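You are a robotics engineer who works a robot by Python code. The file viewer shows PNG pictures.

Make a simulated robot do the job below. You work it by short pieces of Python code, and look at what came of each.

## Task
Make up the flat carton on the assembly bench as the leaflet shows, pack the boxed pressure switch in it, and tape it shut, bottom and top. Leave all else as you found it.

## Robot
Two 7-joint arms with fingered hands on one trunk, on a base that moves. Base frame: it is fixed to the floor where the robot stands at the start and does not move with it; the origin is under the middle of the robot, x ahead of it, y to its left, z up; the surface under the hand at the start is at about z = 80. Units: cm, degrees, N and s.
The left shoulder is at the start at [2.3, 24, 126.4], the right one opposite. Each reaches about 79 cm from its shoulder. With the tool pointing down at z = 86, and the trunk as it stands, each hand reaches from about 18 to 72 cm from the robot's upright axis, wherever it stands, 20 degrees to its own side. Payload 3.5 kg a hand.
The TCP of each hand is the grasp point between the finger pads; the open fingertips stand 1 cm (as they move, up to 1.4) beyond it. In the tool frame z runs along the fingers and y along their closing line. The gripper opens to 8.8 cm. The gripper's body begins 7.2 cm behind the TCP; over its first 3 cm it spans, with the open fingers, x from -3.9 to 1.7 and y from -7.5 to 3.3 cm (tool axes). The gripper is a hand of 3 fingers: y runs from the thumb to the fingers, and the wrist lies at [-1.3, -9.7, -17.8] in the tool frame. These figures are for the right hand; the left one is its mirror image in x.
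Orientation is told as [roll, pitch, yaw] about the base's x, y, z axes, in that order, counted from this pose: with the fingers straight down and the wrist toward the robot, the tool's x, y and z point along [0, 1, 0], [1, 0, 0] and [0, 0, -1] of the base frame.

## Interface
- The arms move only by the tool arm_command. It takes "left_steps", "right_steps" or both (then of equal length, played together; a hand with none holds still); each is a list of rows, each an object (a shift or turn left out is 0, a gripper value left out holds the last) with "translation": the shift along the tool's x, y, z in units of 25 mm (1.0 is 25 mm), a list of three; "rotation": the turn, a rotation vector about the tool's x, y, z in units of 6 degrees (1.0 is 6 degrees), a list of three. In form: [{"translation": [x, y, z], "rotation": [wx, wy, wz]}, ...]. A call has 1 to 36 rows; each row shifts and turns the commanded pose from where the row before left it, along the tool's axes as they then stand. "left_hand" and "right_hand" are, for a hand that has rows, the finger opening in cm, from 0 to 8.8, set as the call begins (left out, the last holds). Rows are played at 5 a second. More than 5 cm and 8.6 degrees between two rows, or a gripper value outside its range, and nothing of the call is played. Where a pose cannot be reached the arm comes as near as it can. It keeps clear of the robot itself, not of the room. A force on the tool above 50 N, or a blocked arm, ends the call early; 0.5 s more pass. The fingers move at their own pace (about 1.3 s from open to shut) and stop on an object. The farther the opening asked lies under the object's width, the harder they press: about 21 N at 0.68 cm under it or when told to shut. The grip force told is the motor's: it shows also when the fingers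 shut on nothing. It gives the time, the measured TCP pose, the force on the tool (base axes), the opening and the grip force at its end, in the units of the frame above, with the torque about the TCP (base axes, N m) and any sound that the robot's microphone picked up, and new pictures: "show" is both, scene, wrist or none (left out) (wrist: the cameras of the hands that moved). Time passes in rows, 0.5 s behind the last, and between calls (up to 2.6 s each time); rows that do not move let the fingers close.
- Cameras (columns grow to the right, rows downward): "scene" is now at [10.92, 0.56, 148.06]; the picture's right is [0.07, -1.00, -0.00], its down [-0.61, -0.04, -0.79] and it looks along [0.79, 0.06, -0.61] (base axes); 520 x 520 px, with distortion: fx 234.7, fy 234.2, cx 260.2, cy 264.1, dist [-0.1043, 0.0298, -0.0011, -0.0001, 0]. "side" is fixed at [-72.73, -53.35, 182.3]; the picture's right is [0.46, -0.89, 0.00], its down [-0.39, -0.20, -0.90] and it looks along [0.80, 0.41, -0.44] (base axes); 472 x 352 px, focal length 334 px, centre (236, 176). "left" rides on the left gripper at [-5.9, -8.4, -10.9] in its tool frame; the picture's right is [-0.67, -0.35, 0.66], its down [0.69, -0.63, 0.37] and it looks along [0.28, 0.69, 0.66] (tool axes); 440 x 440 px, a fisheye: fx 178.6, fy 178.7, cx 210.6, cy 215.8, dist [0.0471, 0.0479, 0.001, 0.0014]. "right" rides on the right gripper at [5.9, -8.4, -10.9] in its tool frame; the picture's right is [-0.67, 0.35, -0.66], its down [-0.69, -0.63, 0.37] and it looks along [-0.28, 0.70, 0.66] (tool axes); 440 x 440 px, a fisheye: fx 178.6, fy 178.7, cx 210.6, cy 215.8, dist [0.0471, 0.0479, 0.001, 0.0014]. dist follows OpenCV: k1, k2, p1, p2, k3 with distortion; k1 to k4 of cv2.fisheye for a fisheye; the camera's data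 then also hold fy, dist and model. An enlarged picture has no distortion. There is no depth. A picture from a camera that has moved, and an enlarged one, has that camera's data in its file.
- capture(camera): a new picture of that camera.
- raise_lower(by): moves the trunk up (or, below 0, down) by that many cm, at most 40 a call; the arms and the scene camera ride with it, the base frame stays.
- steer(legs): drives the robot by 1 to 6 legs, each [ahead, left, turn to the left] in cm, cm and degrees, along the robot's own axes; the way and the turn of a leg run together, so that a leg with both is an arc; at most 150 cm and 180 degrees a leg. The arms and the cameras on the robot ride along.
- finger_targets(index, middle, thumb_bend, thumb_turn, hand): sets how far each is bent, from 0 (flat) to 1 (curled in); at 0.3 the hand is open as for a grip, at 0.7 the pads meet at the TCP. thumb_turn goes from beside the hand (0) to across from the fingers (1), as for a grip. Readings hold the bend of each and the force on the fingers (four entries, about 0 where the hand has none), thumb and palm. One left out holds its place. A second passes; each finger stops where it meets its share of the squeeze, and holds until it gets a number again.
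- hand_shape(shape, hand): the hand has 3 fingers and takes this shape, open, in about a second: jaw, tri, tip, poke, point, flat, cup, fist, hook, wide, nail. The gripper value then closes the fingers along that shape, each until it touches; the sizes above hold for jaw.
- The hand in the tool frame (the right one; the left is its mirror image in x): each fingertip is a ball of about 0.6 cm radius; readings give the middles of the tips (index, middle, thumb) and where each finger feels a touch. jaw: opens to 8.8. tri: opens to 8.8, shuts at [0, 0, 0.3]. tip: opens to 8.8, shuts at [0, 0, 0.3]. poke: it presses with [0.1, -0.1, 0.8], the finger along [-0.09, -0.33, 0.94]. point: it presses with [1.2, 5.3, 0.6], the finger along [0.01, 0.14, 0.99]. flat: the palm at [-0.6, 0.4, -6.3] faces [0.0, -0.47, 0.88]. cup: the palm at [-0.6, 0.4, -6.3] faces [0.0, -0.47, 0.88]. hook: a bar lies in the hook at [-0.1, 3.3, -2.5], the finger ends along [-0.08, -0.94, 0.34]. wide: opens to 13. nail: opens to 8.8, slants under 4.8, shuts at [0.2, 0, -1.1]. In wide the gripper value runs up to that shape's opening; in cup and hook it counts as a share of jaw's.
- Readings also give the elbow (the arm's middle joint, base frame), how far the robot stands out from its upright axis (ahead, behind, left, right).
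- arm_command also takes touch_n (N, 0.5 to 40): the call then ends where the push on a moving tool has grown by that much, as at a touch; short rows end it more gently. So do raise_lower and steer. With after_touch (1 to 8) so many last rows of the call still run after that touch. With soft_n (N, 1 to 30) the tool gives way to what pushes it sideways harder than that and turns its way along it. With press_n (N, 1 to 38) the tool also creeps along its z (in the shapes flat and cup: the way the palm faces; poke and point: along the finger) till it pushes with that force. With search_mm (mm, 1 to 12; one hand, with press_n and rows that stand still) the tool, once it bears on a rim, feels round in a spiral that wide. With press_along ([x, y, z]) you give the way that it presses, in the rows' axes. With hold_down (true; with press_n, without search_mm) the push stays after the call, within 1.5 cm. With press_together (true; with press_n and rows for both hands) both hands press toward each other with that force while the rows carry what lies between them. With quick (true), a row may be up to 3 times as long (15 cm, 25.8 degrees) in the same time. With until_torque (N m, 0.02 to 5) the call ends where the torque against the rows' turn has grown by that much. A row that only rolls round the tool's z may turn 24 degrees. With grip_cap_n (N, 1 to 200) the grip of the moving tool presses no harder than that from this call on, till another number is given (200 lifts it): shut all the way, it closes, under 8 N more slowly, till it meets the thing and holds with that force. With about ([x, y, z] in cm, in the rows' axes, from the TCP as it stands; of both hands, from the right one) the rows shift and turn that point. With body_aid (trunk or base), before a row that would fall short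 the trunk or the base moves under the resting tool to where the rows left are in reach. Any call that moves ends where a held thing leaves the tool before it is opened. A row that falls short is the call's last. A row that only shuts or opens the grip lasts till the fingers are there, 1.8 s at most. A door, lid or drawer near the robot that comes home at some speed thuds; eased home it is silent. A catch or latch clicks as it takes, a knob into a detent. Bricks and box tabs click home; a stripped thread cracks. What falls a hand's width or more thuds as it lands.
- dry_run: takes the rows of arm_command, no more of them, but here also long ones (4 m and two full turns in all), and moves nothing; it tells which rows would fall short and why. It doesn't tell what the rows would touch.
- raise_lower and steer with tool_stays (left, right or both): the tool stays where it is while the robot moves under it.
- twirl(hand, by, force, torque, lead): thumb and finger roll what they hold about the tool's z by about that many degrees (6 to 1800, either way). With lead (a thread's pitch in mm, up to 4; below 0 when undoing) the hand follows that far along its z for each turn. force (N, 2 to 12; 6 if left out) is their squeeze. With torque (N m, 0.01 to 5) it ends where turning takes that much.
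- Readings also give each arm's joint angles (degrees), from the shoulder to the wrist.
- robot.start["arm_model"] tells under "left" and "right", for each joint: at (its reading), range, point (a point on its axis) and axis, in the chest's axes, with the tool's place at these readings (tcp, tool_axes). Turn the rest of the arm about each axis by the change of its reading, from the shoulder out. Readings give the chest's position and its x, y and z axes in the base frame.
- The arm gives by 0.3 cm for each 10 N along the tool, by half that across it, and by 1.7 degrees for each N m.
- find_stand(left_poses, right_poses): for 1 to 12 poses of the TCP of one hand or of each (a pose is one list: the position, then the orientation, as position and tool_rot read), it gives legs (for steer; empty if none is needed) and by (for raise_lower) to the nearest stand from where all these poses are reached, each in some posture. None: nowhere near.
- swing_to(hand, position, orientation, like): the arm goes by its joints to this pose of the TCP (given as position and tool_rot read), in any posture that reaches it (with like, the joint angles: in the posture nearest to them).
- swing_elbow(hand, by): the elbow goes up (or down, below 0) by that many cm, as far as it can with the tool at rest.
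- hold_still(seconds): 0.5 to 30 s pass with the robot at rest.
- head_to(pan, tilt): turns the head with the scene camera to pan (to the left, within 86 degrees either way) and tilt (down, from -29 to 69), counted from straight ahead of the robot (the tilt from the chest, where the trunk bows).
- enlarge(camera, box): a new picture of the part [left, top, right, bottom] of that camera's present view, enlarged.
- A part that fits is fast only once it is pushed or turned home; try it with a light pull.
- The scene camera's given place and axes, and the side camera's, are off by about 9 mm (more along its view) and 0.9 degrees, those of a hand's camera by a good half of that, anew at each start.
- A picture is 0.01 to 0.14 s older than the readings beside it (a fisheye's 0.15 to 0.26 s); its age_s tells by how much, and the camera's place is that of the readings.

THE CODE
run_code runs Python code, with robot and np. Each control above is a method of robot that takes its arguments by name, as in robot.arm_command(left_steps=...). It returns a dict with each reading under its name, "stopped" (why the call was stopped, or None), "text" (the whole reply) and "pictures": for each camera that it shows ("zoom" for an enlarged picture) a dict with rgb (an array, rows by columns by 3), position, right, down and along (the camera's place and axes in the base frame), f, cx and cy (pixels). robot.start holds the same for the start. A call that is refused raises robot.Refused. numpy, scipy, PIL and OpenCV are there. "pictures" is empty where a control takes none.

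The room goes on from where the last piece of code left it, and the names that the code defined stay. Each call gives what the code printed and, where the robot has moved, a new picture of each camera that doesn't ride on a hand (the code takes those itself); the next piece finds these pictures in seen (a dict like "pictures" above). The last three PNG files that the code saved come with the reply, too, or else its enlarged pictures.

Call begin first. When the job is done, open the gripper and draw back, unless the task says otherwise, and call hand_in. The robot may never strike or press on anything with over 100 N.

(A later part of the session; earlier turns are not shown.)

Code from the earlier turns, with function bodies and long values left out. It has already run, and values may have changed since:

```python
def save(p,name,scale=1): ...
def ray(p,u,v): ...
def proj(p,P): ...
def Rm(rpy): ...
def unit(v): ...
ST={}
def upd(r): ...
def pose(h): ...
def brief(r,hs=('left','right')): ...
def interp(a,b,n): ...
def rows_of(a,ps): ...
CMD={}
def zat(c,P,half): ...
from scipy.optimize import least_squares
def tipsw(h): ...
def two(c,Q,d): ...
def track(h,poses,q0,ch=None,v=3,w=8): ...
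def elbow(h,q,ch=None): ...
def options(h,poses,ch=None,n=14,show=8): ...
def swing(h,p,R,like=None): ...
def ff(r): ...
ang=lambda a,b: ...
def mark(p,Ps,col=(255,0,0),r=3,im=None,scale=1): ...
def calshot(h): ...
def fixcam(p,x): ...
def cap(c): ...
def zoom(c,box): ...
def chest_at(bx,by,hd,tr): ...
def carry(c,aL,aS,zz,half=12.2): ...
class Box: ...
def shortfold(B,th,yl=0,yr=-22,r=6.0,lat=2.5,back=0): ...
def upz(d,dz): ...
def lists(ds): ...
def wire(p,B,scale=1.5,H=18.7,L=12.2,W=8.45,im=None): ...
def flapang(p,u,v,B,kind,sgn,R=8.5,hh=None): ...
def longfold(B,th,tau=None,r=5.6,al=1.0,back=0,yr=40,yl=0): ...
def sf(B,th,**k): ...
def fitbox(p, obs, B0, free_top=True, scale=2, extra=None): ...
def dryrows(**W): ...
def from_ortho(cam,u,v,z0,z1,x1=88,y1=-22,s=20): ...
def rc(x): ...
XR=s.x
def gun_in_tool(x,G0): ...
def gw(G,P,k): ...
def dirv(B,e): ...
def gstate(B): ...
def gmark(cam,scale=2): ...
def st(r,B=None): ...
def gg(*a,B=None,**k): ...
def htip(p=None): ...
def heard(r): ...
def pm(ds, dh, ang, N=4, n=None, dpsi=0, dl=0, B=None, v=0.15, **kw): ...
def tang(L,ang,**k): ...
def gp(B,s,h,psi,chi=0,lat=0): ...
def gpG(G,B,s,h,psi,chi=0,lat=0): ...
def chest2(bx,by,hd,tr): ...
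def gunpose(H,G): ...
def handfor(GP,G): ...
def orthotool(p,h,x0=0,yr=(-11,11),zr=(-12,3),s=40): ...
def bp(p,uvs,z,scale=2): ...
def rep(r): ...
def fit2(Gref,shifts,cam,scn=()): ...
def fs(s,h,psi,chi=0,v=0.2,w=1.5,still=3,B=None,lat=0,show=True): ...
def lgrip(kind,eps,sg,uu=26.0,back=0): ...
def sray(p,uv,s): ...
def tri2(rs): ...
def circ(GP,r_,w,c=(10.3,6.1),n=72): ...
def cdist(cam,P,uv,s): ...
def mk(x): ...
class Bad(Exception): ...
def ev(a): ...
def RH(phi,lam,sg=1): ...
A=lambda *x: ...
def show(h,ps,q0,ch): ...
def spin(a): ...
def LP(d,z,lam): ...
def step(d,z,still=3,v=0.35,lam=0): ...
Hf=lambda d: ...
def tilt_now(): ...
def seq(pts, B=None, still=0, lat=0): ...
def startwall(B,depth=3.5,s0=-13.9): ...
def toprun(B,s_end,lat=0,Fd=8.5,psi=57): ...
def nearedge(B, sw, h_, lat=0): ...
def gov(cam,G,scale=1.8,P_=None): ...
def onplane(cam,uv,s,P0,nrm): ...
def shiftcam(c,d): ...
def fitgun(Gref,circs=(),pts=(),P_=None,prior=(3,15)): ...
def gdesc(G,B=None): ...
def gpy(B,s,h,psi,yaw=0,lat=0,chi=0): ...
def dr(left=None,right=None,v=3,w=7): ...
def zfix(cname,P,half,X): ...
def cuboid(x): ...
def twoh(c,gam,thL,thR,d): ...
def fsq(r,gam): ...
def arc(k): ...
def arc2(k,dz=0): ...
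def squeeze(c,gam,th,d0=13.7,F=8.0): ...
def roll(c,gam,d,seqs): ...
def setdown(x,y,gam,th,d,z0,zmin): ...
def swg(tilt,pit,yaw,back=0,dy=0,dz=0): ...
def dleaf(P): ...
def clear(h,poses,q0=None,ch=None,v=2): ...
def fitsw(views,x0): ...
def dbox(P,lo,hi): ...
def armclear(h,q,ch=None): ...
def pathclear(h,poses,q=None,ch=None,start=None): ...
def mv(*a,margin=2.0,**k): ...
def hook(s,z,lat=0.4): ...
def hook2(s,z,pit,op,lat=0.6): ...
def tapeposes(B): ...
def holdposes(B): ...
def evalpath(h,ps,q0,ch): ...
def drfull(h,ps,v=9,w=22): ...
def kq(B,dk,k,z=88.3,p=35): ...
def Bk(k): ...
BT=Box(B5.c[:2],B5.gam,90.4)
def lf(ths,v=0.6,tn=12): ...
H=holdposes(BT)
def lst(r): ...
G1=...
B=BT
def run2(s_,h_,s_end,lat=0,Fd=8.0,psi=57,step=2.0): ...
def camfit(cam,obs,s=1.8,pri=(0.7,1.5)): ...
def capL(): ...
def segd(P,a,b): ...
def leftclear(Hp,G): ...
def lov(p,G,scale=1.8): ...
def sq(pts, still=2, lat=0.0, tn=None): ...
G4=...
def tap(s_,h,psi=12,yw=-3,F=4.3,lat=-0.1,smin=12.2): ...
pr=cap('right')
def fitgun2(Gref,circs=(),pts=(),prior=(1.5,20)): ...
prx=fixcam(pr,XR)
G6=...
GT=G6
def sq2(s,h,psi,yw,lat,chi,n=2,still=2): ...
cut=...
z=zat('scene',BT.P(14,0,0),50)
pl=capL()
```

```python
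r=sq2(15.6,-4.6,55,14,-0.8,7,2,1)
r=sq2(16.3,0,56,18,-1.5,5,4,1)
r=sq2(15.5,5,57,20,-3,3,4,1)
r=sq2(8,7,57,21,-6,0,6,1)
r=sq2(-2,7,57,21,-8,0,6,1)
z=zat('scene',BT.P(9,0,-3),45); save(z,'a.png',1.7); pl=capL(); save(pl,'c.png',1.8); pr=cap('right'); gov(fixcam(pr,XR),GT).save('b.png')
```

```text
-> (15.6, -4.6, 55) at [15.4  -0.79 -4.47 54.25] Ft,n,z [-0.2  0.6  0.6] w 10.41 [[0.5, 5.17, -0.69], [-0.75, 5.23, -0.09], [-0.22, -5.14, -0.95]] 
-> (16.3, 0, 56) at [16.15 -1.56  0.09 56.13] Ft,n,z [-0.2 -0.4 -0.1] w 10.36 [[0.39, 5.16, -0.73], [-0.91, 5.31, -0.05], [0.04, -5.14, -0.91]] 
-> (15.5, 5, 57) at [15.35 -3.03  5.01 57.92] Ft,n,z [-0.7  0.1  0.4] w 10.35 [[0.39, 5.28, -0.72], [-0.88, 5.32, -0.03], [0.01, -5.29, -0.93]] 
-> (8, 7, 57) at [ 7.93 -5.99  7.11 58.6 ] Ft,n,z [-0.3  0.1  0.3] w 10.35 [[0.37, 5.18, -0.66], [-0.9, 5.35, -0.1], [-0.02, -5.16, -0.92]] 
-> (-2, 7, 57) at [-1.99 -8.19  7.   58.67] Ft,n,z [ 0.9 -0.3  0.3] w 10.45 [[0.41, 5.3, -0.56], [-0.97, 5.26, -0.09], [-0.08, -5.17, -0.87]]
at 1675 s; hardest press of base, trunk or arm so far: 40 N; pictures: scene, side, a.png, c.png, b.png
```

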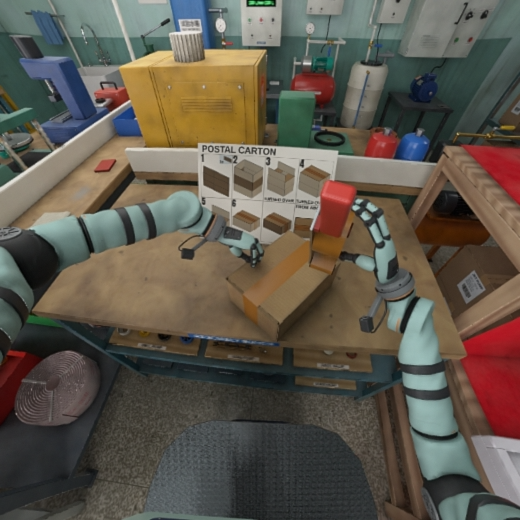

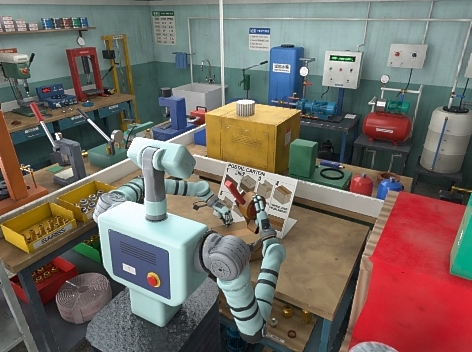

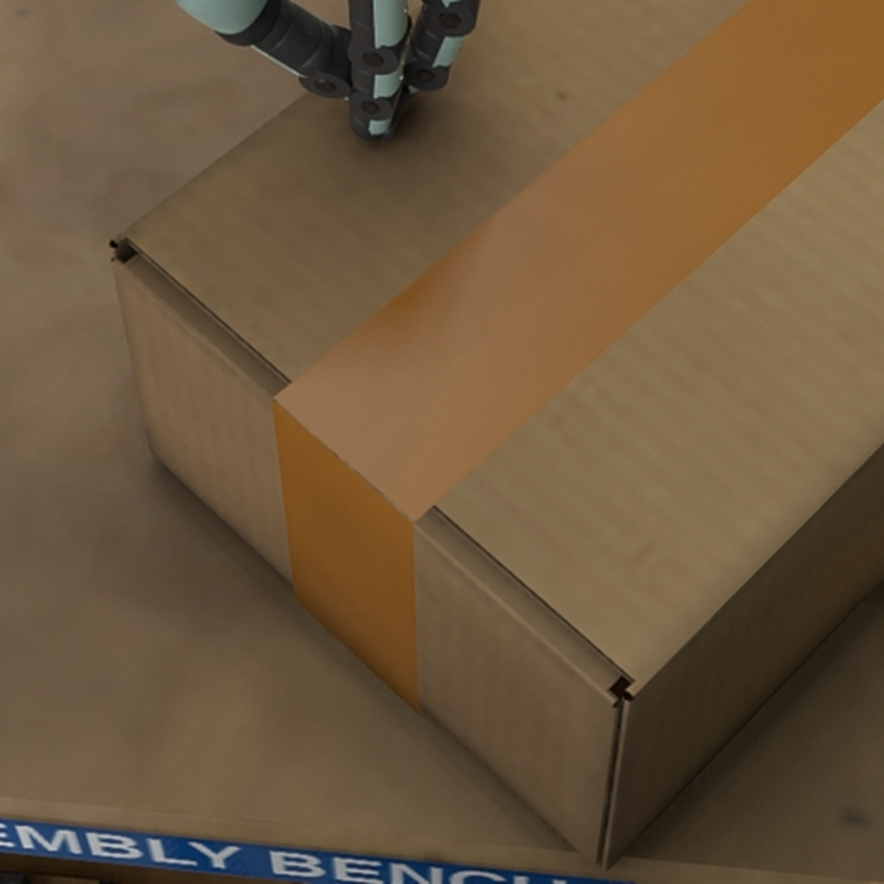

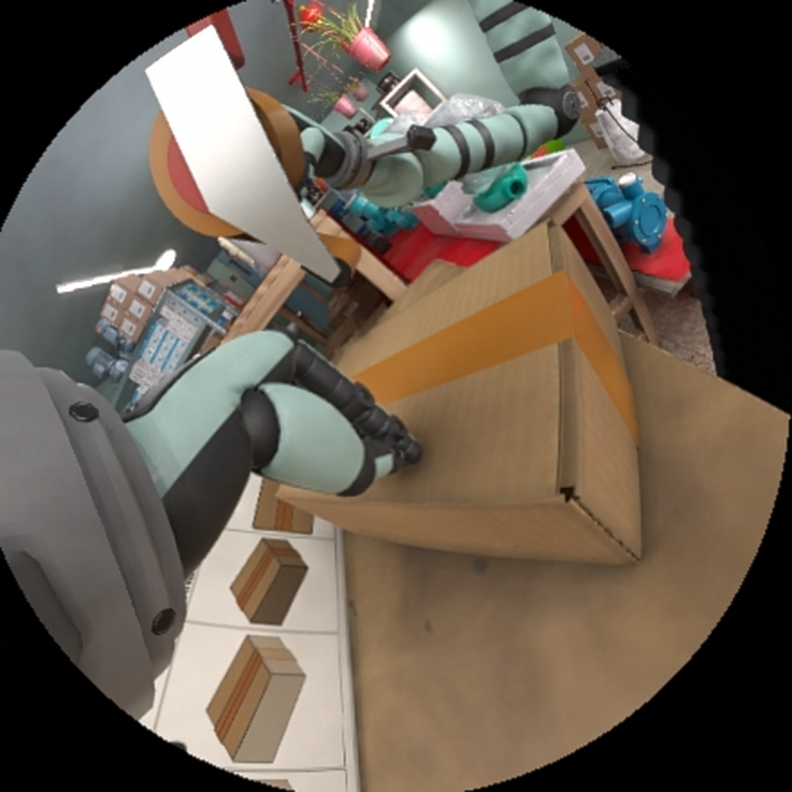

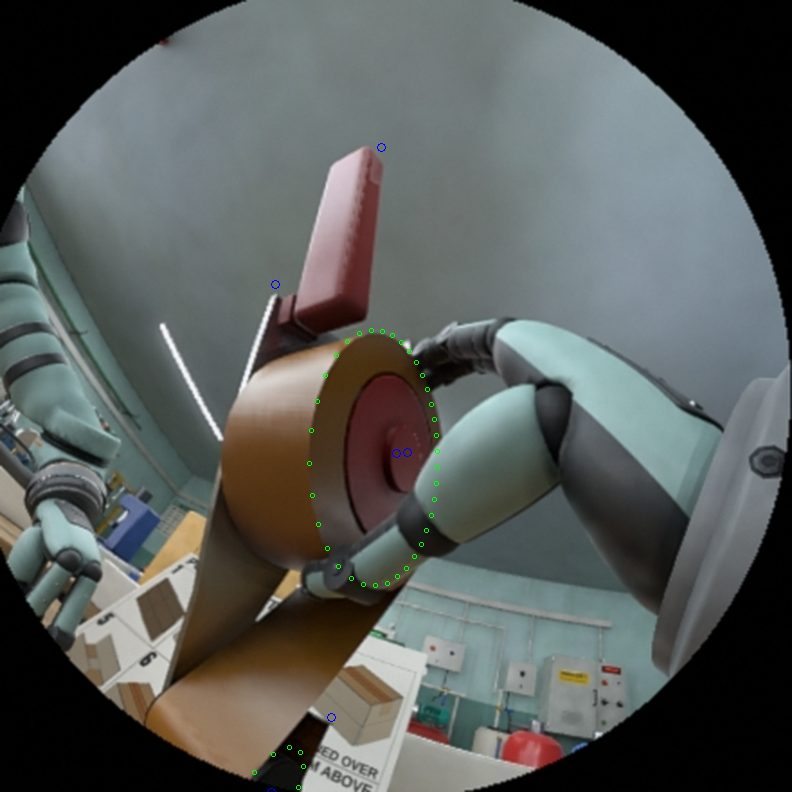

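```python
CMD.clear()
r=mv(left=[(B.P(4.5,6.9,3),H[1][1]),(np.array([38.,24,102]),Rm([0,-18,-85]))],v=1.5)
V=(np.array([54.,-26,105]),Rm([0,-65,46]))
print(dr(right=V),pathclear('right',[V])[0],[np.round(gw(GT,V,k)).tolist() for k in('roller','hend','plate')],[round(dleaf(gw(GT,V,k)),1) for k in('roller','hend','plate',[0,0,3],[10.3,11.5,2.5])])
r=mv(right=V,v=2,w=5,still=1); brief(r); rep(r)
pr=cap('right'); save(pr,'b.png',1.8); print(proj(pr,B.P(-12.1,0,-5)))
zr=zat('right',B.P(-12.1,0,-5),55); save(zr,'c.png',1.8)
z=zat('scene',BT.P(0,0,-3),62); save(z,'a.png',1.6)
```

```text
every row is in reach (np.float64(2.6), 'rack', array([ 13., -34., 103.])) [[51.0, -31.0, 95.0], [48.0, -17.0, 120.0], [50.0, -18.0, 109.0]] [np.float64(22.4), np.float64(27.8), np.float64(20.3), np.float64(17.0), np.float64(13.9)]
L [ 37.93  24.02 101.42] [  0.  -17.5 -85.1] F [ 0.3 -0.6 -0.1] M [-0.01  0.01 -0.02] w 0.0 g 21.4 elb [ 14.  55. 118.]
R [ 53.75 -26.28 104.84] [  0.9 -65.1  45.2] F [ 1.2  0.3 -4.3] M [-0.06  0.04 -0.03] w 10.4 g 21.2 elb [ 13. -32. 102.]
  > right_touch: [[0.36, 5.17, -0.59], [-0.88, 5.28, -0.15], [-0.06, -5.22, -0.8]]
w 10.4 [6.4, 8.8, 0.0, 0.0, 18.5, 0.1] tips [[0.48, 5.65, -0.26], [-0.93, 5.59, 0.0], [0.04, -5.55, -0.25]] touch [[0.36, 5.17, -0.59], [-0.88, 5.28, -0.15], [-0.06, -5.22, -0.8]] F [1.2, 0.3, -4.3] [53.75, -26.28, 104.84]
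[[-23.6  260.06]]
at 1682 s; hardest press of base, trunk or arm so far: 40 N; pictures: scene, side, b.png, c.png, a.png
```

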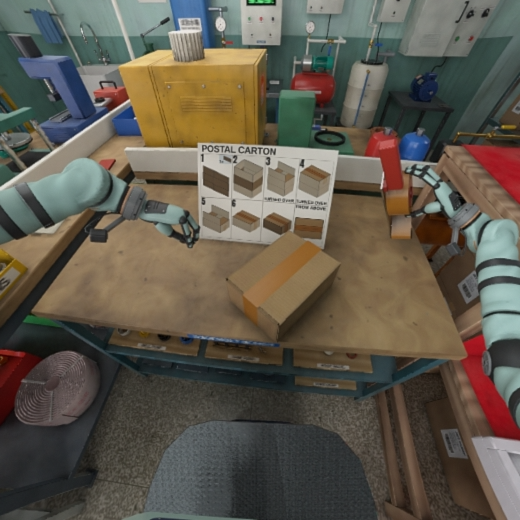

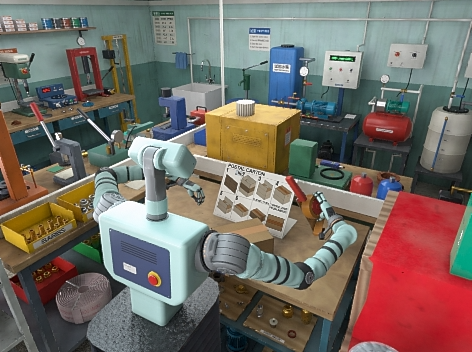

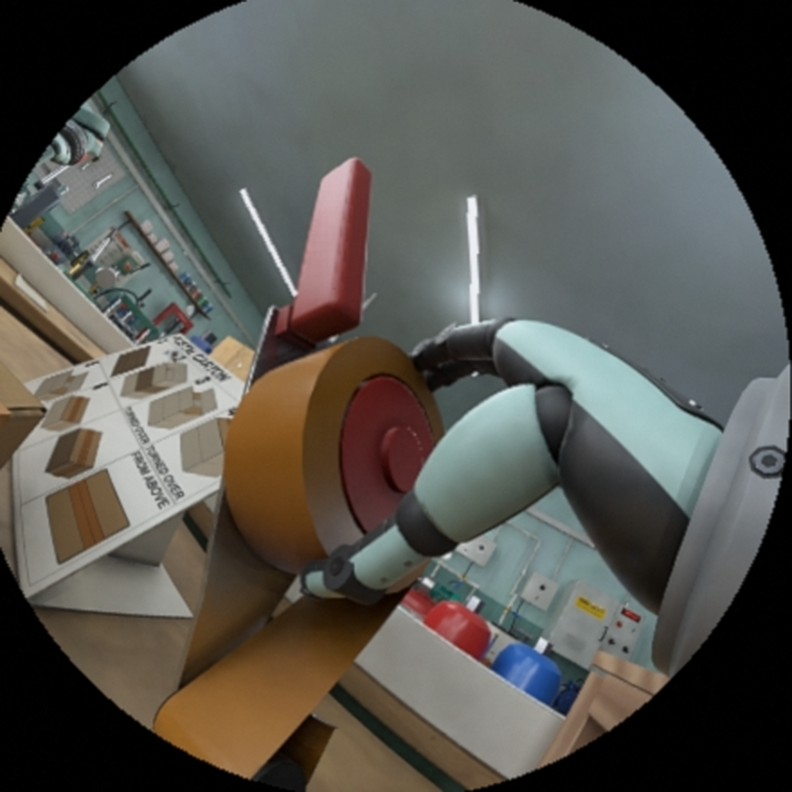

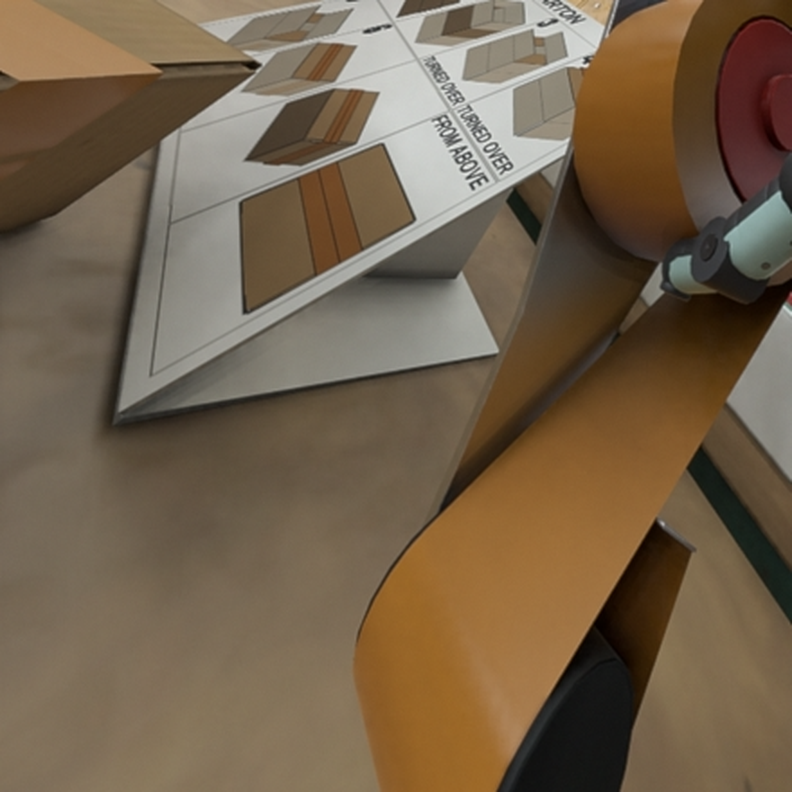

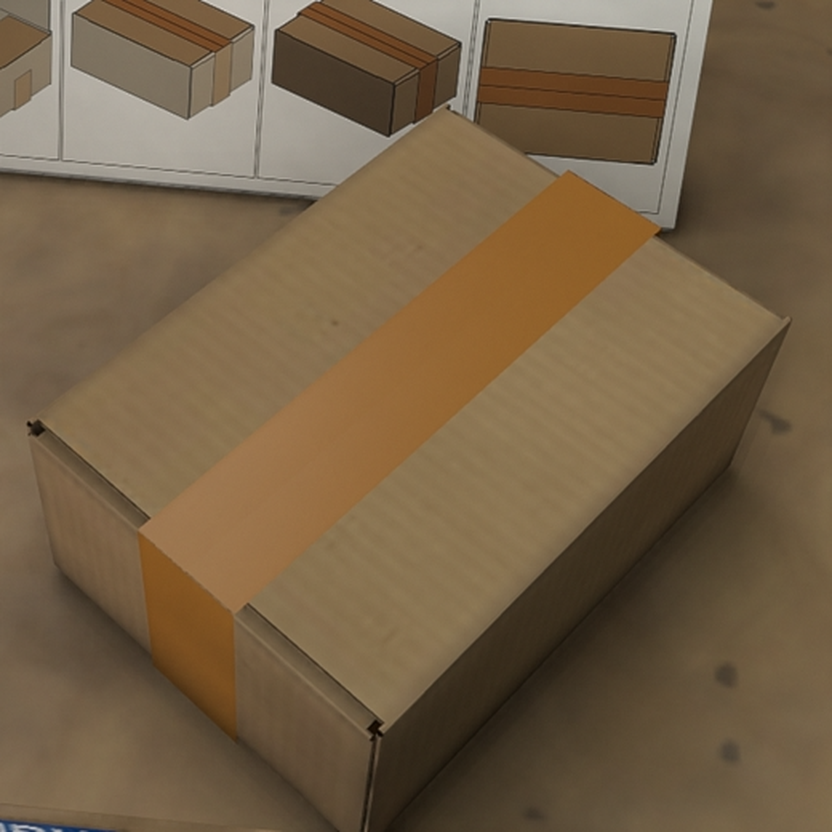

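```python
for V in [(np.array([56.,-22,103]),Rm([0,-58,62])),(np.array([55.,-22,104]),Rm([0,-55,60])),(np.array([54.,-21,104]),Rm([0,-55,65]))]:
    c_=V[0]+V[1]@[5.9,-8.4,-10.9]; al=V[1]@[-0.28,0.70,0.66]
    ang=[round(np.degrees(np.arccos(unit(B.P(-12.1,l,h)-c_)@al))) for l,h in((0,0),(0,-10),(-3,-10))]
    print(dr(right=V),pathclear('right',[V])[0],np.round(B.loc(c_)),ang,[round(dleaf(gw(GT,V,k)),1) for k in('roller','hend','plate',[0,0,3],[10.3,11.5,2.5],[18,7,3])],np.round(gw(GT,V,'roller')))
```

```text
right hand would fall short: row 3 (row 3: the arm is stretched; short by 0.9 cm and 3.0 degrees; the last pose is in reach with the trunk moved by -10.0 cm; with body_ai (np.float64(2.5), 'rack', array([ 16., -31., 104.])) [-27. -22.  11.] [51, 62, 66] [np.float64(18.8), np.float64(25.9), np.float64(18.6), np.float64(14.0), np.float64(8.4), np.float64(15.1)] [ 54. -29.  94.]
every row is in reach (np.float64(2.6), 'rack', array([ 15., -32., 104.])) [-25. -23.  13.] [50, 61, 65] [np.float64(20.2), np.float64(26.6), np.float64(19.5), np.float64(15.4), np.float64(9.5), np.float64(15.9)] [ 52. -29.  95.]
every row is in reach (np.float64(2.5), 'rack', array([ 15., -32., 103.])) [-25. -23.  13.] [46, 58, 62] [np.float64(19.7), np.float64(28.2), np.float64(21.0), np.float64(15.3), np.float64(9.9), np.float64(17.4)] [ 52. -28.  95.]
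at 1682 s; hardest press of base, trunk or arm so far: 40 N; pictures: scene, side
```

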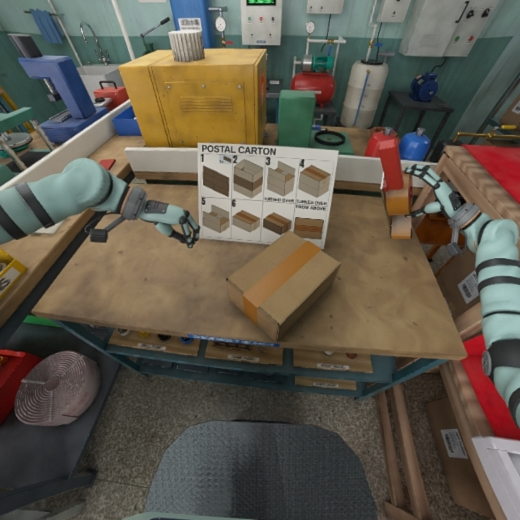

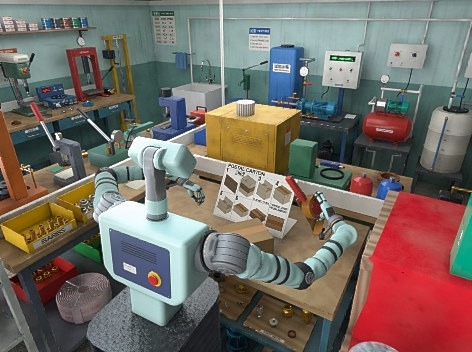

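```python
V=(np.array([54.,-20.5,102]),Rm([0,-57,65]))
r=mv(right=V,v=1.5,w=4,still=1); brief(r,['right']); rep(r)
pr=cap('right'); save(pr,'b.png',1.8); u,v=proj(pr,B.P(-12.1,0,-5))[0]; print(u,v)
zr=zoom('right',[max(0,u-45),v-45,max(0,u-45)+90,v+45]); 
im=mark(zr,[B.P(-12.1,l,-h) for l in(-3.2,3.2) for h in range(0,11)],scale=1.9,r=2,col=(255,0,0)); im.save('c.png')
```

```text
R [ 54.14 -20.58 101.94] [ -0.1 -56.8  64.8] F [ 0.5  0.3 -3.6] M [-0.06  0.    0.01] w 10.4 g 21.1 elb [ 20. -28. 109.]
  > right_touch: [[0.46, 5.19, -0.6], [-0.89, 5.34, -0.09], [-0.07, -5.27, -0.86]]
w 10.4 [6.6, 8.9, 0.1, 0.1, 18.2, 0.1] tips [[0.48, 5.65, -0.26], [-0.93, 5.59, 0.0], [0.04, -5.55, -0.25]] touch [[0.46, 5.19, -0.6], [-0.89, 5.34, -0.09], [-0.07, -5.27, -0.86]] F [0.5, 0.3, -3.6] [54.14, -20.58, 101.94]
42.95956749316201 263.8556938586543
at 1684 s; hardest press of base, trunk or arm so far: 40 N; pictures: scene, side, b.png, c.png
```

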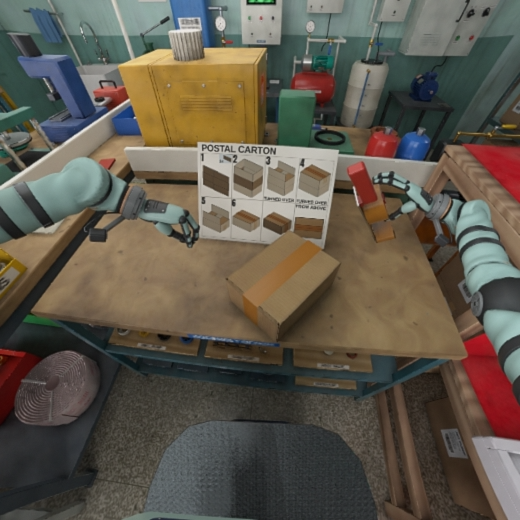

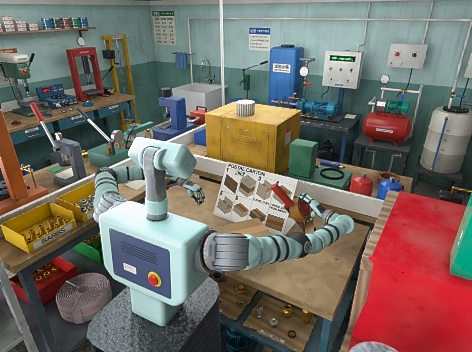

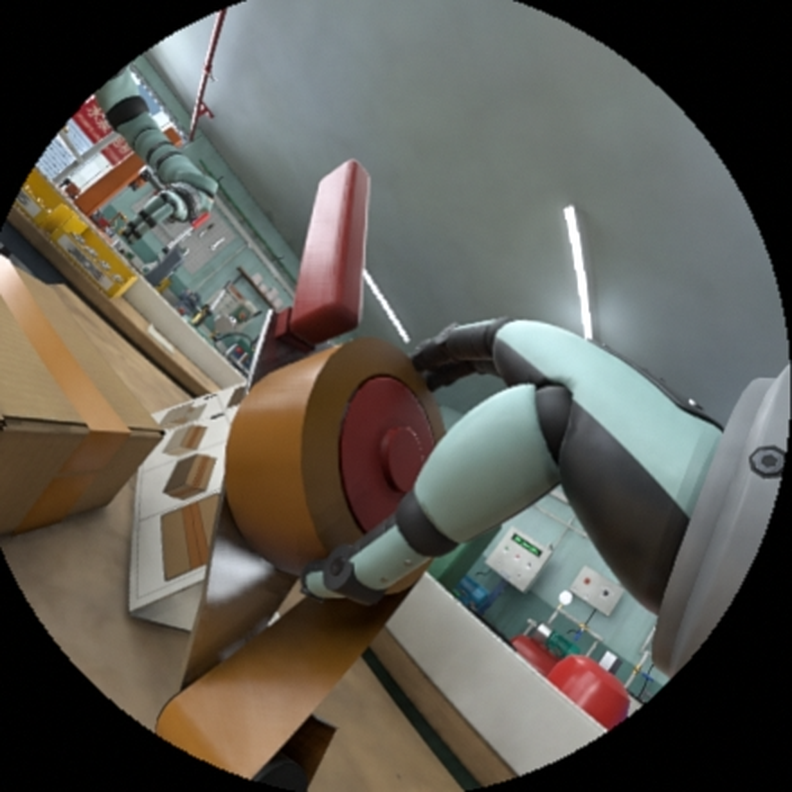

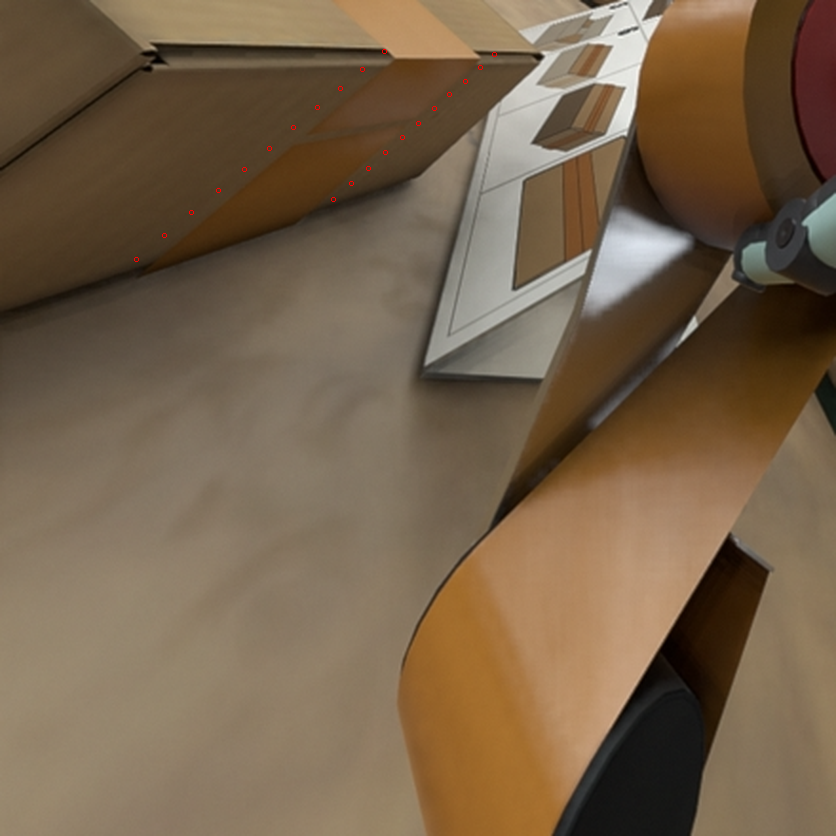

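```python
zr=zoom('right',[22,236,78,292]); save(zr,'c.png',2.0); print(zr['rgb'].shape)
zl=zat('scene',np.array([61.5,8,86.5]),30); save(zl,'a.png',2)
zl4=zat('scene',np.array([66.5,-5,96.5]),22); save(zl4,'b.png',2)
```

```text
(440, 440, 3)
at 1684 s; hardest press of base, trunk or arm so far: 40 N; pictures: c.png, a.png, b.png
```

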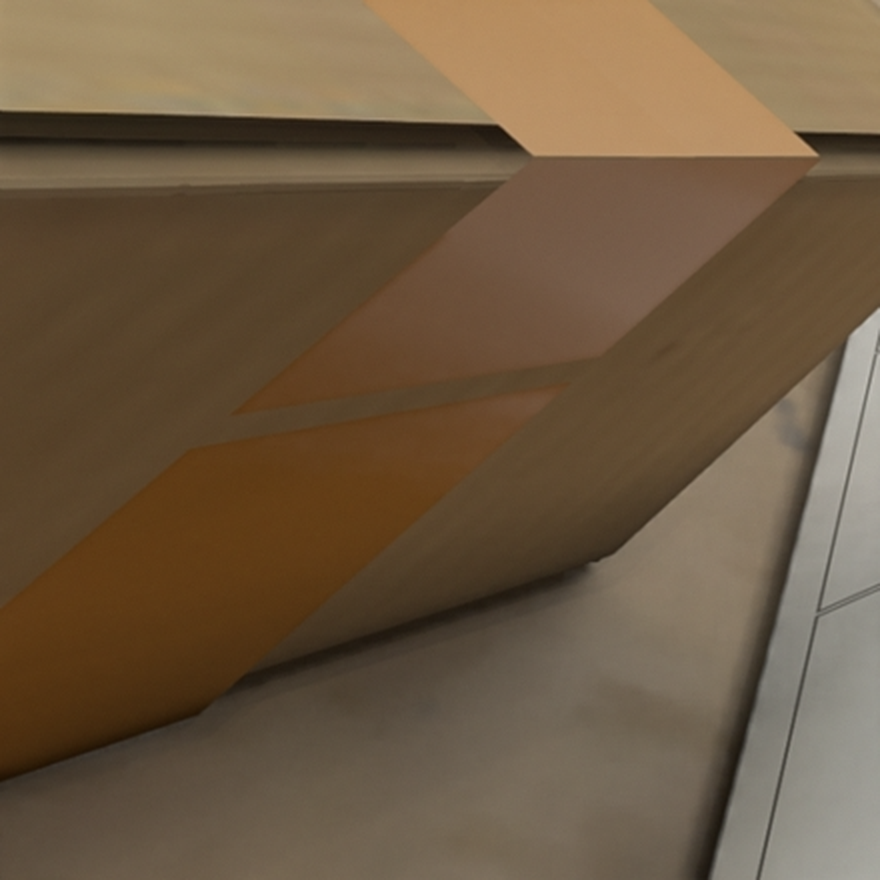

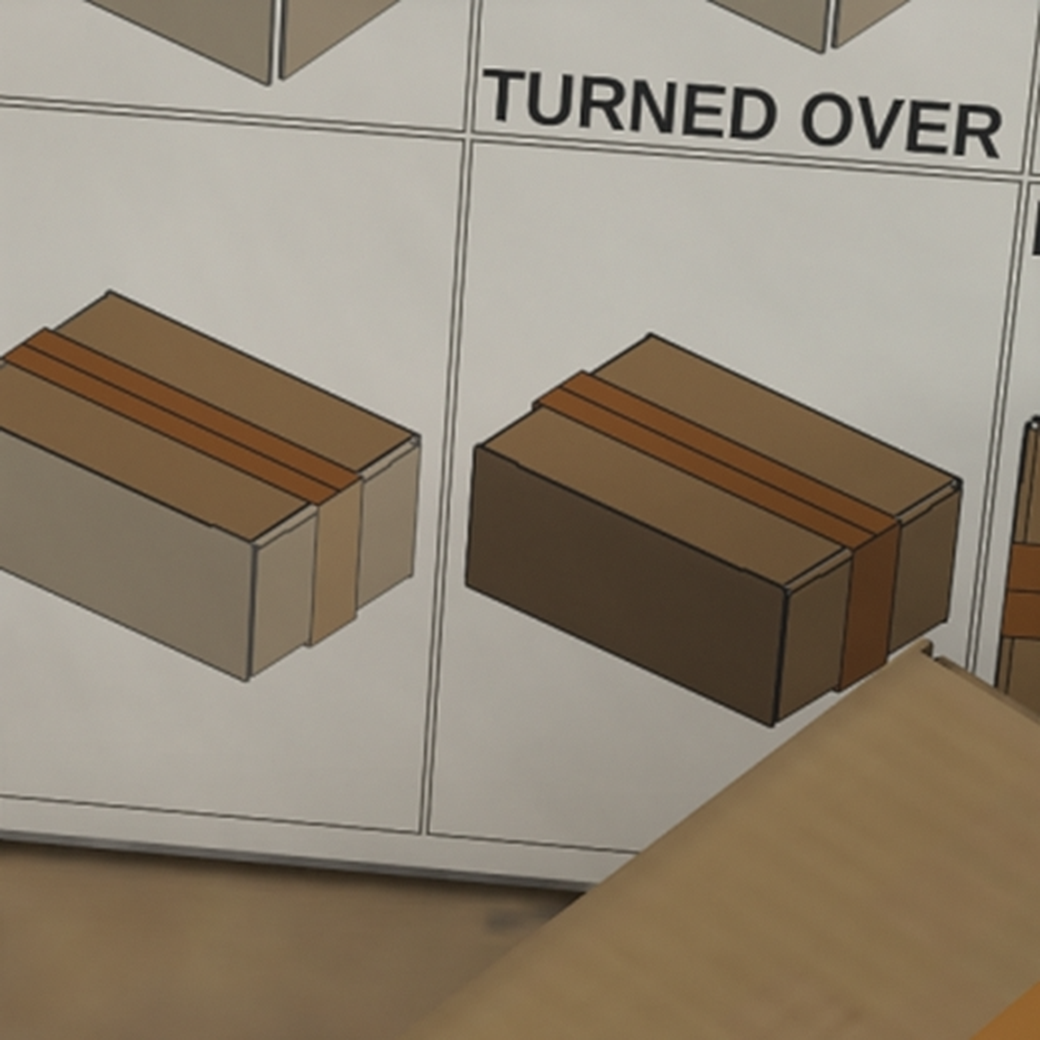

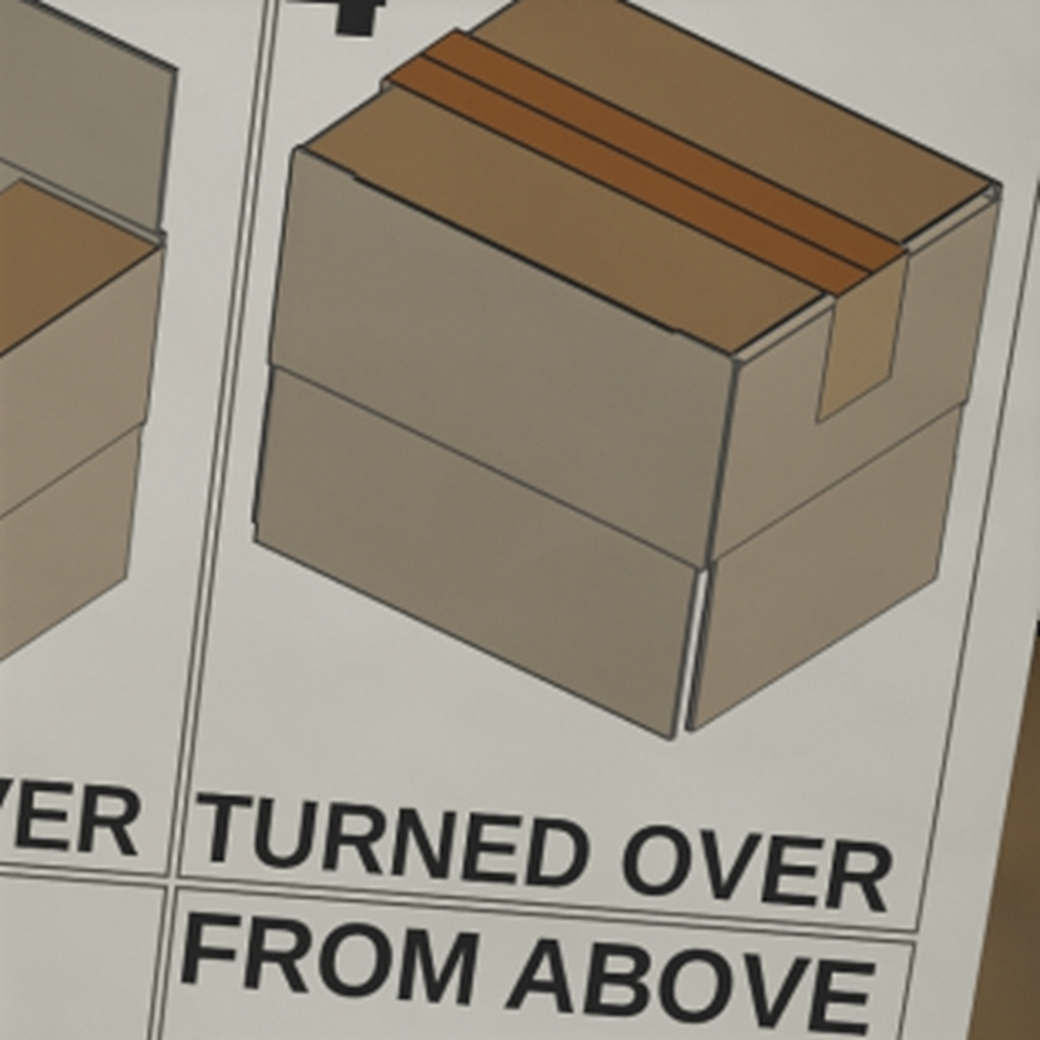

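```python
def onwall(cam,uv,s,sc):
    o,d=ray(cam,(uv[0]+.5)/sc-.5,(uv[1]+.5)/sc-.5); k=((B.P(s,0,0)-o)@B.t)/(d@B.t); return B.loc(o+k*d)
for sw_ in (-12.1,-12.4):
  print(sw_)
  for n,uv in dict(topR=(533,157),topL=(819,157),endR=(233,414),endL=(603,356),botR=(192,449),botL=(571,383),floorL=(203,714)).items():
    print('  ',n,np.round(onwall(zr,uv,sw_,2.0),2))
```

```text
-12.1
   topR [-12.1   -2.38  -0.38]
   topL [-12.1    2.48  -0.32]
   endR [-12.1   -2.34  -4.55]
   endL [-12.1    2.6   -4.51]
   botR [-12.1   -2.34  -5.08]
   botL [-12.1    2.57  -5.04]
   floorL [-12.1    2.59 -11.22]
-12.4
   topR [-12.4   -2.84  -0.12]
   topL [-12.4    1.9   -0.06]
   endR [-12.4   -2.81  -4.19]
   endL [-12.4    2.02  -4.15]
   botR [-12.4   -2.81  -4.72]
   botL [-12.4    1.98  -4.67]
   floorL [-12.4    2.01 -10.71]
at 1684 s; hardest press of base, trunk or arm so far: 40 N; pictures: none, as the robot has not moved
```

```python
r=mv(left=[(B.P(4.5,8,6),H[1][1]),(B.P(4.5,6.7,1.5),H[1][1])],v=1.5,still=1)
for h_l in (0.8,0.55,0.4,0.25,0.1):
    r=mv(left=(B.P(4.5,6.7,h_l),H[1][1]),v=0.5,still=3,rel=True)
    if lst(r)>12: break
GT=G1
P_=[gpy(B,-20,7,66,6,-6),gpy(B,-17,2,76,2,-0.3),gpy(B,-16.6,-4.4,79,2,-0.3),gpy(B,-12.6,-4.4,79,2,-0.3)]
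print(drfull('right',P_,3,8),pathclear('right',P_)[0])
for p in P_:
    print('cam',np.round(B.loc(p[0]+p[1]@[5.9,-8.4,-10.9]),1),'roller G6',np.round(B.loc(gw(G6,p,[0,0,2.65])),1),np.round(B.loc(gw(G6,p,[0,0,-2.65])),1),'leaf',[round(dleaf(gw(G6,p,k)),1) for k in('hend',[0,0,3],[10.3,11.5,2.5],[18,7,3],[6,9.5,2.5])])
```

```text
L F [-0.5  0.2  2. ] tips [[5.06, 6.29, 0.77], [3.8, 6.76, 0.79], [4.34, 6.56, 1.02]] [0.0, 0.0, 0.0, 0.0, 0.0, 0.0] 0.0
L F [-0.2 -0.7  7.9] tips [[5.04, 6.27, 0.73], [3.75, 6.78, 0.86], [4.32, 6.54, 0.98]] [0.0, 0.0, 0.0, 0.1, 0.0, 0.1] 0.0
L F [ 0.7 -1.4  9.9] tips [[4.95, 6.36, 0.74], [3.74, 7.01, 0.81], [4.38, 6.56, 1.06]] [0.0, 0.0, 0.0, 0.0, 0.0, 0.0] 0.0
L F [-0.6 -1.6 12.7] tips [[4.96, 6.38, 0.73], [3.77, 6.88, 0.9], [4.24, 6.64, 1.06]] [0.0, 0.1, 0.0, 0.0, 0.2, 0.1] 0.0
(13, 'every row is in reach') (np.float64(2.0), 'bench', array([ 15., -18.,  97.]))
cam [-16.  -18.7  10.9] roller G6 [-18.4  -3.3   7.3] [-21.   -7.9   7. ] leaf [np.float64(36.3), np.float64(13.8), np.float64(16.1), np.float64(24.8), np.float64(13.6)]
cam [-12.9 -12.7   6.8] roller G6 [-15.7   2.5   2.5] [-17.9  -2.3   1.9] leaf [np.float64(29.7), np.float64(10.1), np.float64(10.2), np.float64(18.8), np.float64(8.3)]
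cam [-12.8 -12.7   0.6] roller G6 [-15.3   2.5  -3.8] [-17.5  -2.3  -4.6] leaf [np.float64(25.9), np.float64(7.3), np.float64(6.7), np.float64(15.2), np.float64(5.0)]
cam [ -8.8 -12.7   0.6] roller G6 [-11.3   2.5  -3.8] [-13.5  -2.3  -4.6] leaf [np.float64(28.6), np.float64(10.0), np.float64(9.4), np.float64(17.9), np.float64(7.7)]
at 1691 s; hardest press of base, trunk or arm so far: 40 N; pictures: scene, side
```

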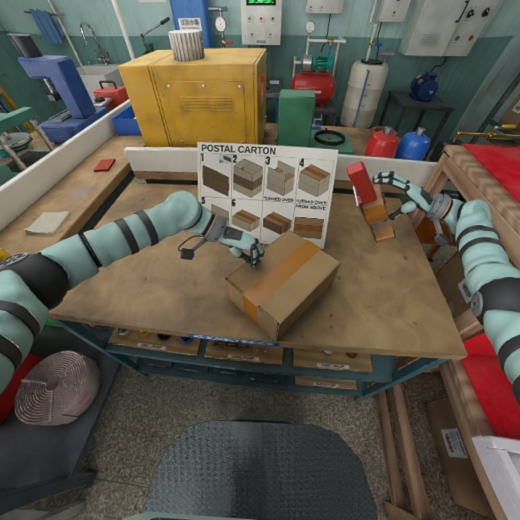

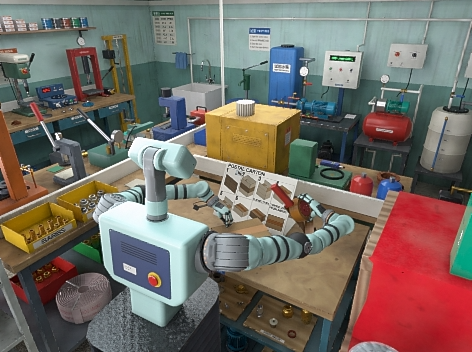

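```python
r=mv(right=[gpy(B,-20,7,66,6,-6),gpy(B,-17,2,75,2,-0.3)],v=2,w=5,still=1)
r=sq2(-16.4,-4.2,77,2,-0.3,0,6,2); print(ST['right_elbow'],armclear('right',ST['right_joint angles']))
z=zat('scene',BT.P(-14,0,3),50); gov(z,G6,1.6).save('a.png'); pr=cap('right'); gov(fixcam(pr,XR),G6).save('b.png')
```

```text
-> (-16.4, -4.2, 77) at [-16.17  -0.24  -4.04  77.26] Ft,n,z [-0.3 -0.1  0.2] w 10.41 [[0.36, 5.15, -0.57], [-0.88, 5.27, -0.08], [-0.12, -5.11, -0.86]] 
[14.06, -17.28, 96.03] (np.float64(2.6551877770048833), 'bench')
at 1696 s; hardest press of base, trunk or arm so far: 40 N; pictures: scene, side, a.png, b.png
```

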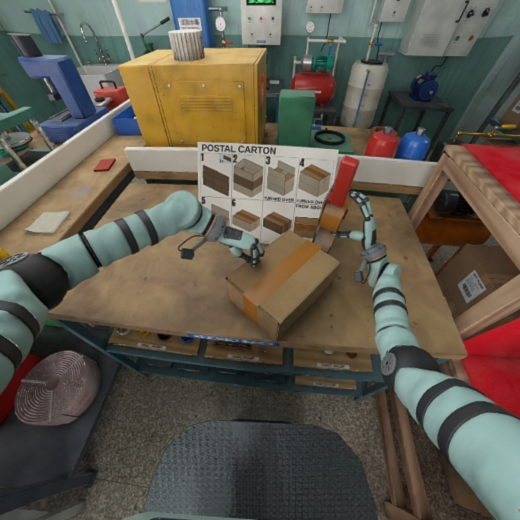

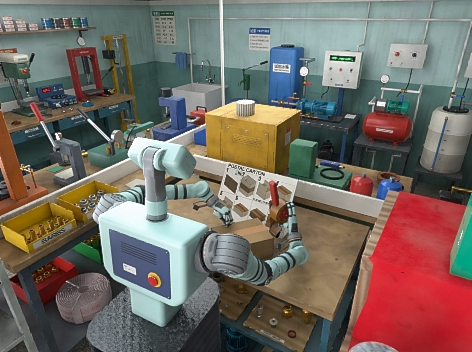

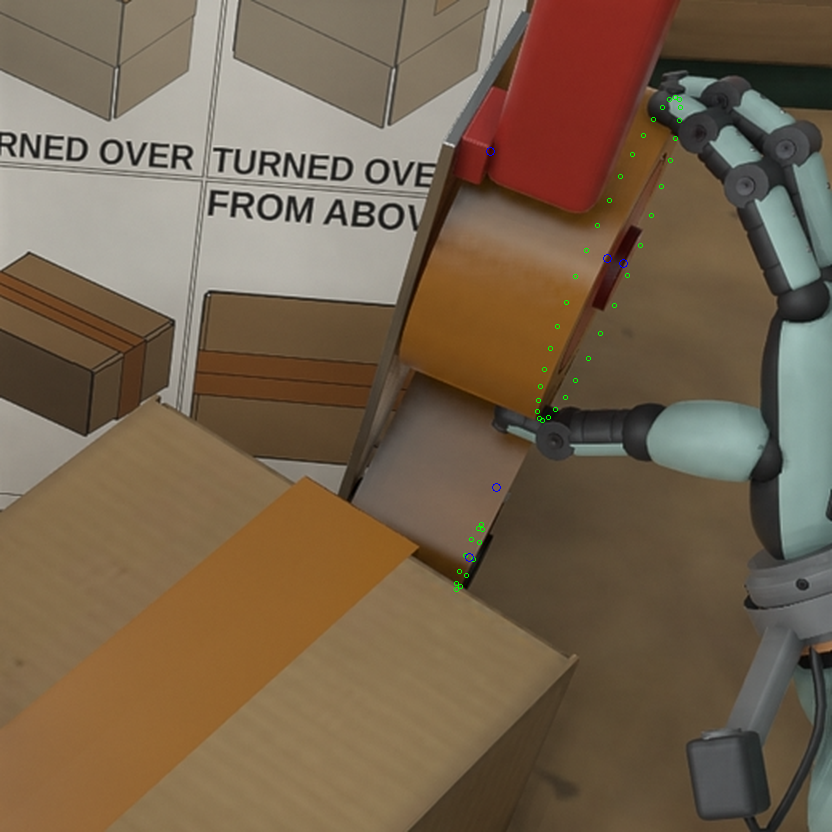

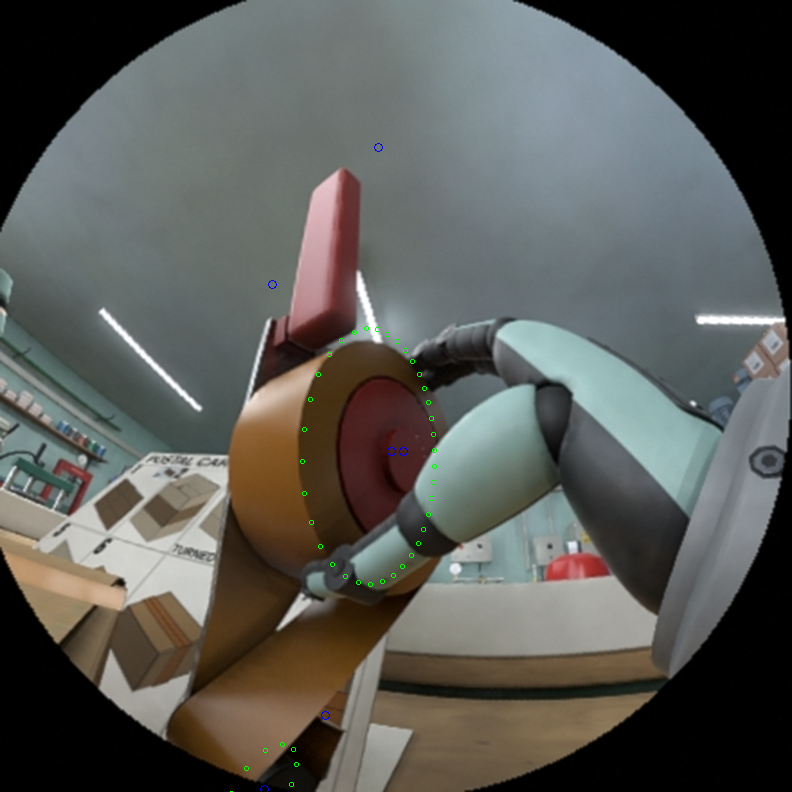

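```python
s_=-15.0; started=False
for i in range(22):
    r=sq2(round(s_,2),-4.3,77,2,-0.3,0,2 if i==0 else 1,2); f=-r['f'][0]
    if 'rip' in heard(r) or 'snap' in heard(r): started=True; break
    if f>4.8 or s_>-11.6: break
    s_+=0.35 if f<0.6 else float(np.clip((5-f)/9,0.1,0.3))
print(s_,started,r['right_moment']); lst(r)
z=zat('scene',BT.P(-13,0,3),50); gov(z,G1,1.6).save('a.png'); pr=cap('right'); gov(fixcam(pr,XR),G1).save('b.png')
```

```text
-> (-15.0, -4.3, 77) at [-14.74  -0.47  -4.14  77.17] Ft,n,z [-0.1 -0.1  0.3] w 10.41 [[0.4, 5.26, -0.66], [-0.88, 5.36, -0.09], [-0.04, -5.09, -0.8]] 
-> (-14.65, -4.3, 77) at [-14.38  -0.48  -4.23  77.27] Ft,n,z [0.3 0.  0.5] w 10.41 [[0.45, 5.22, -0.6], [-1.01, 5.3, -0.09], [-0.07, -5.15, -0.89]] 
-> (-14.3, -4.3, 77) at [-14.04  -0.31  -4.13  77.27] Ft,n,z [-0.2  0.4 -0.1] w 10.41 [[0.38, 5.2, -0.55], [-0.97, 5.26, -0.1], [-0.05, -5.16, -0.92]] 
-> (-13.95, -4.3, 77) at [-13.82  -0.27  -4.19  77.07] Ft,n,z [-0.4  0.4  0. ] w 10.41 [[0.38, 5.17, -0.62], [-1.03, 5.33, -0.08], [-0.19, -5.11, -0.83]] 
-> (-13.6, -4.3, 77) at [-13.49  -0.48  -4.15  77.17] Ft,n,z [-0.1 -0.2  0.5] w 10.41 [[0.4, 5.23, -0.63], [-1.01, 5.29, -0.09], [-0.04, -5.09, -0.93]] 
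-> (-13.25, -4.3, 77) at [-13.22  -0.39  -4.15  77.17] Ft,n,z [-1.  -0.3  0.7] w 10.42 [[0.42, 5.26, -0.61], [-0.99, 5.3, -0.07], [-0.15, -5.06, -0.95]] 
-> (-12.95, -4.3, 77) at [-12.83  -0.43  -4.07  77.26] Ft,n,z [-1.5 -0.1  0.6] w 10.42 [[0.45, 5.22, -0.59], [-1.02, 5.3, -0.1], [-0.1, -5.11, -0.91]] 
-> (-12.65, -4.3, 77) at [-12.69  -0.36  -4.15  76.97] Ft,n,z [-1.5 -0.3  0.7] w 10.42 [[0.36, 5.19, -0.52], [-1.05, 5.31, -0.11], [-0.06, -5.1, -0.93]] 
-> (-12.35, -4.3, 77) at [-12.43  -0.36  -4.22  76.77] Ft,n,z [-2.  -0.2  0.5] w 10.42 [[0.45, 5.2, -0.43], [-1.05, 5.3, -0.06], [-0.21, -5.17, -0.88]] 
-> (-12.05, -4.3, 77) at [-12.07  -0.34  -4.17  76.67] Ft,n,z [-3.2 -0.1  0.8] w 10.42 [[0.37, 5.19, -0.38], [-1.01, 5.36, -0.1], [-0.29, -5.09, -0.89]] 
-> (-11.85, -4.3, 77) at [-11.96  -0.24  -4.04  76.56] Ft,n,z [-3.8 -0.   1. ] w 10.42 [[0.2, 5.23, -0.37], [-0.99, 5.31, -0.06], [-0.3, -5.09, -0.92]] 
-> (-11.71, -4.3, 77) at [-11.87  -0.42  -4.08  76.56] Ft,n,z [-4.6 -0.1  1. ] w 10.4 [[0.31, 5.26, -0.36], [-1.01, 5.48, -0.11], [-0.18, -5.13, -0.85]] heard: rip
-11.714395939188954 True [-0.37, -0.33, -0.02]
L F [-0.3 -1.8 12.3] tips [[5.02, 6.4, 0.5], [3.83, 6.9, 0.67], [4.26, 6.6, 0.68]] [0.0, 0.0, 0.0, 0.1, 0.0, 0.0] 0.0
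at 1705 s; hardest press of base, trunk or arm so far: 40 N; pictures: scene, side, a.png, b.png
```

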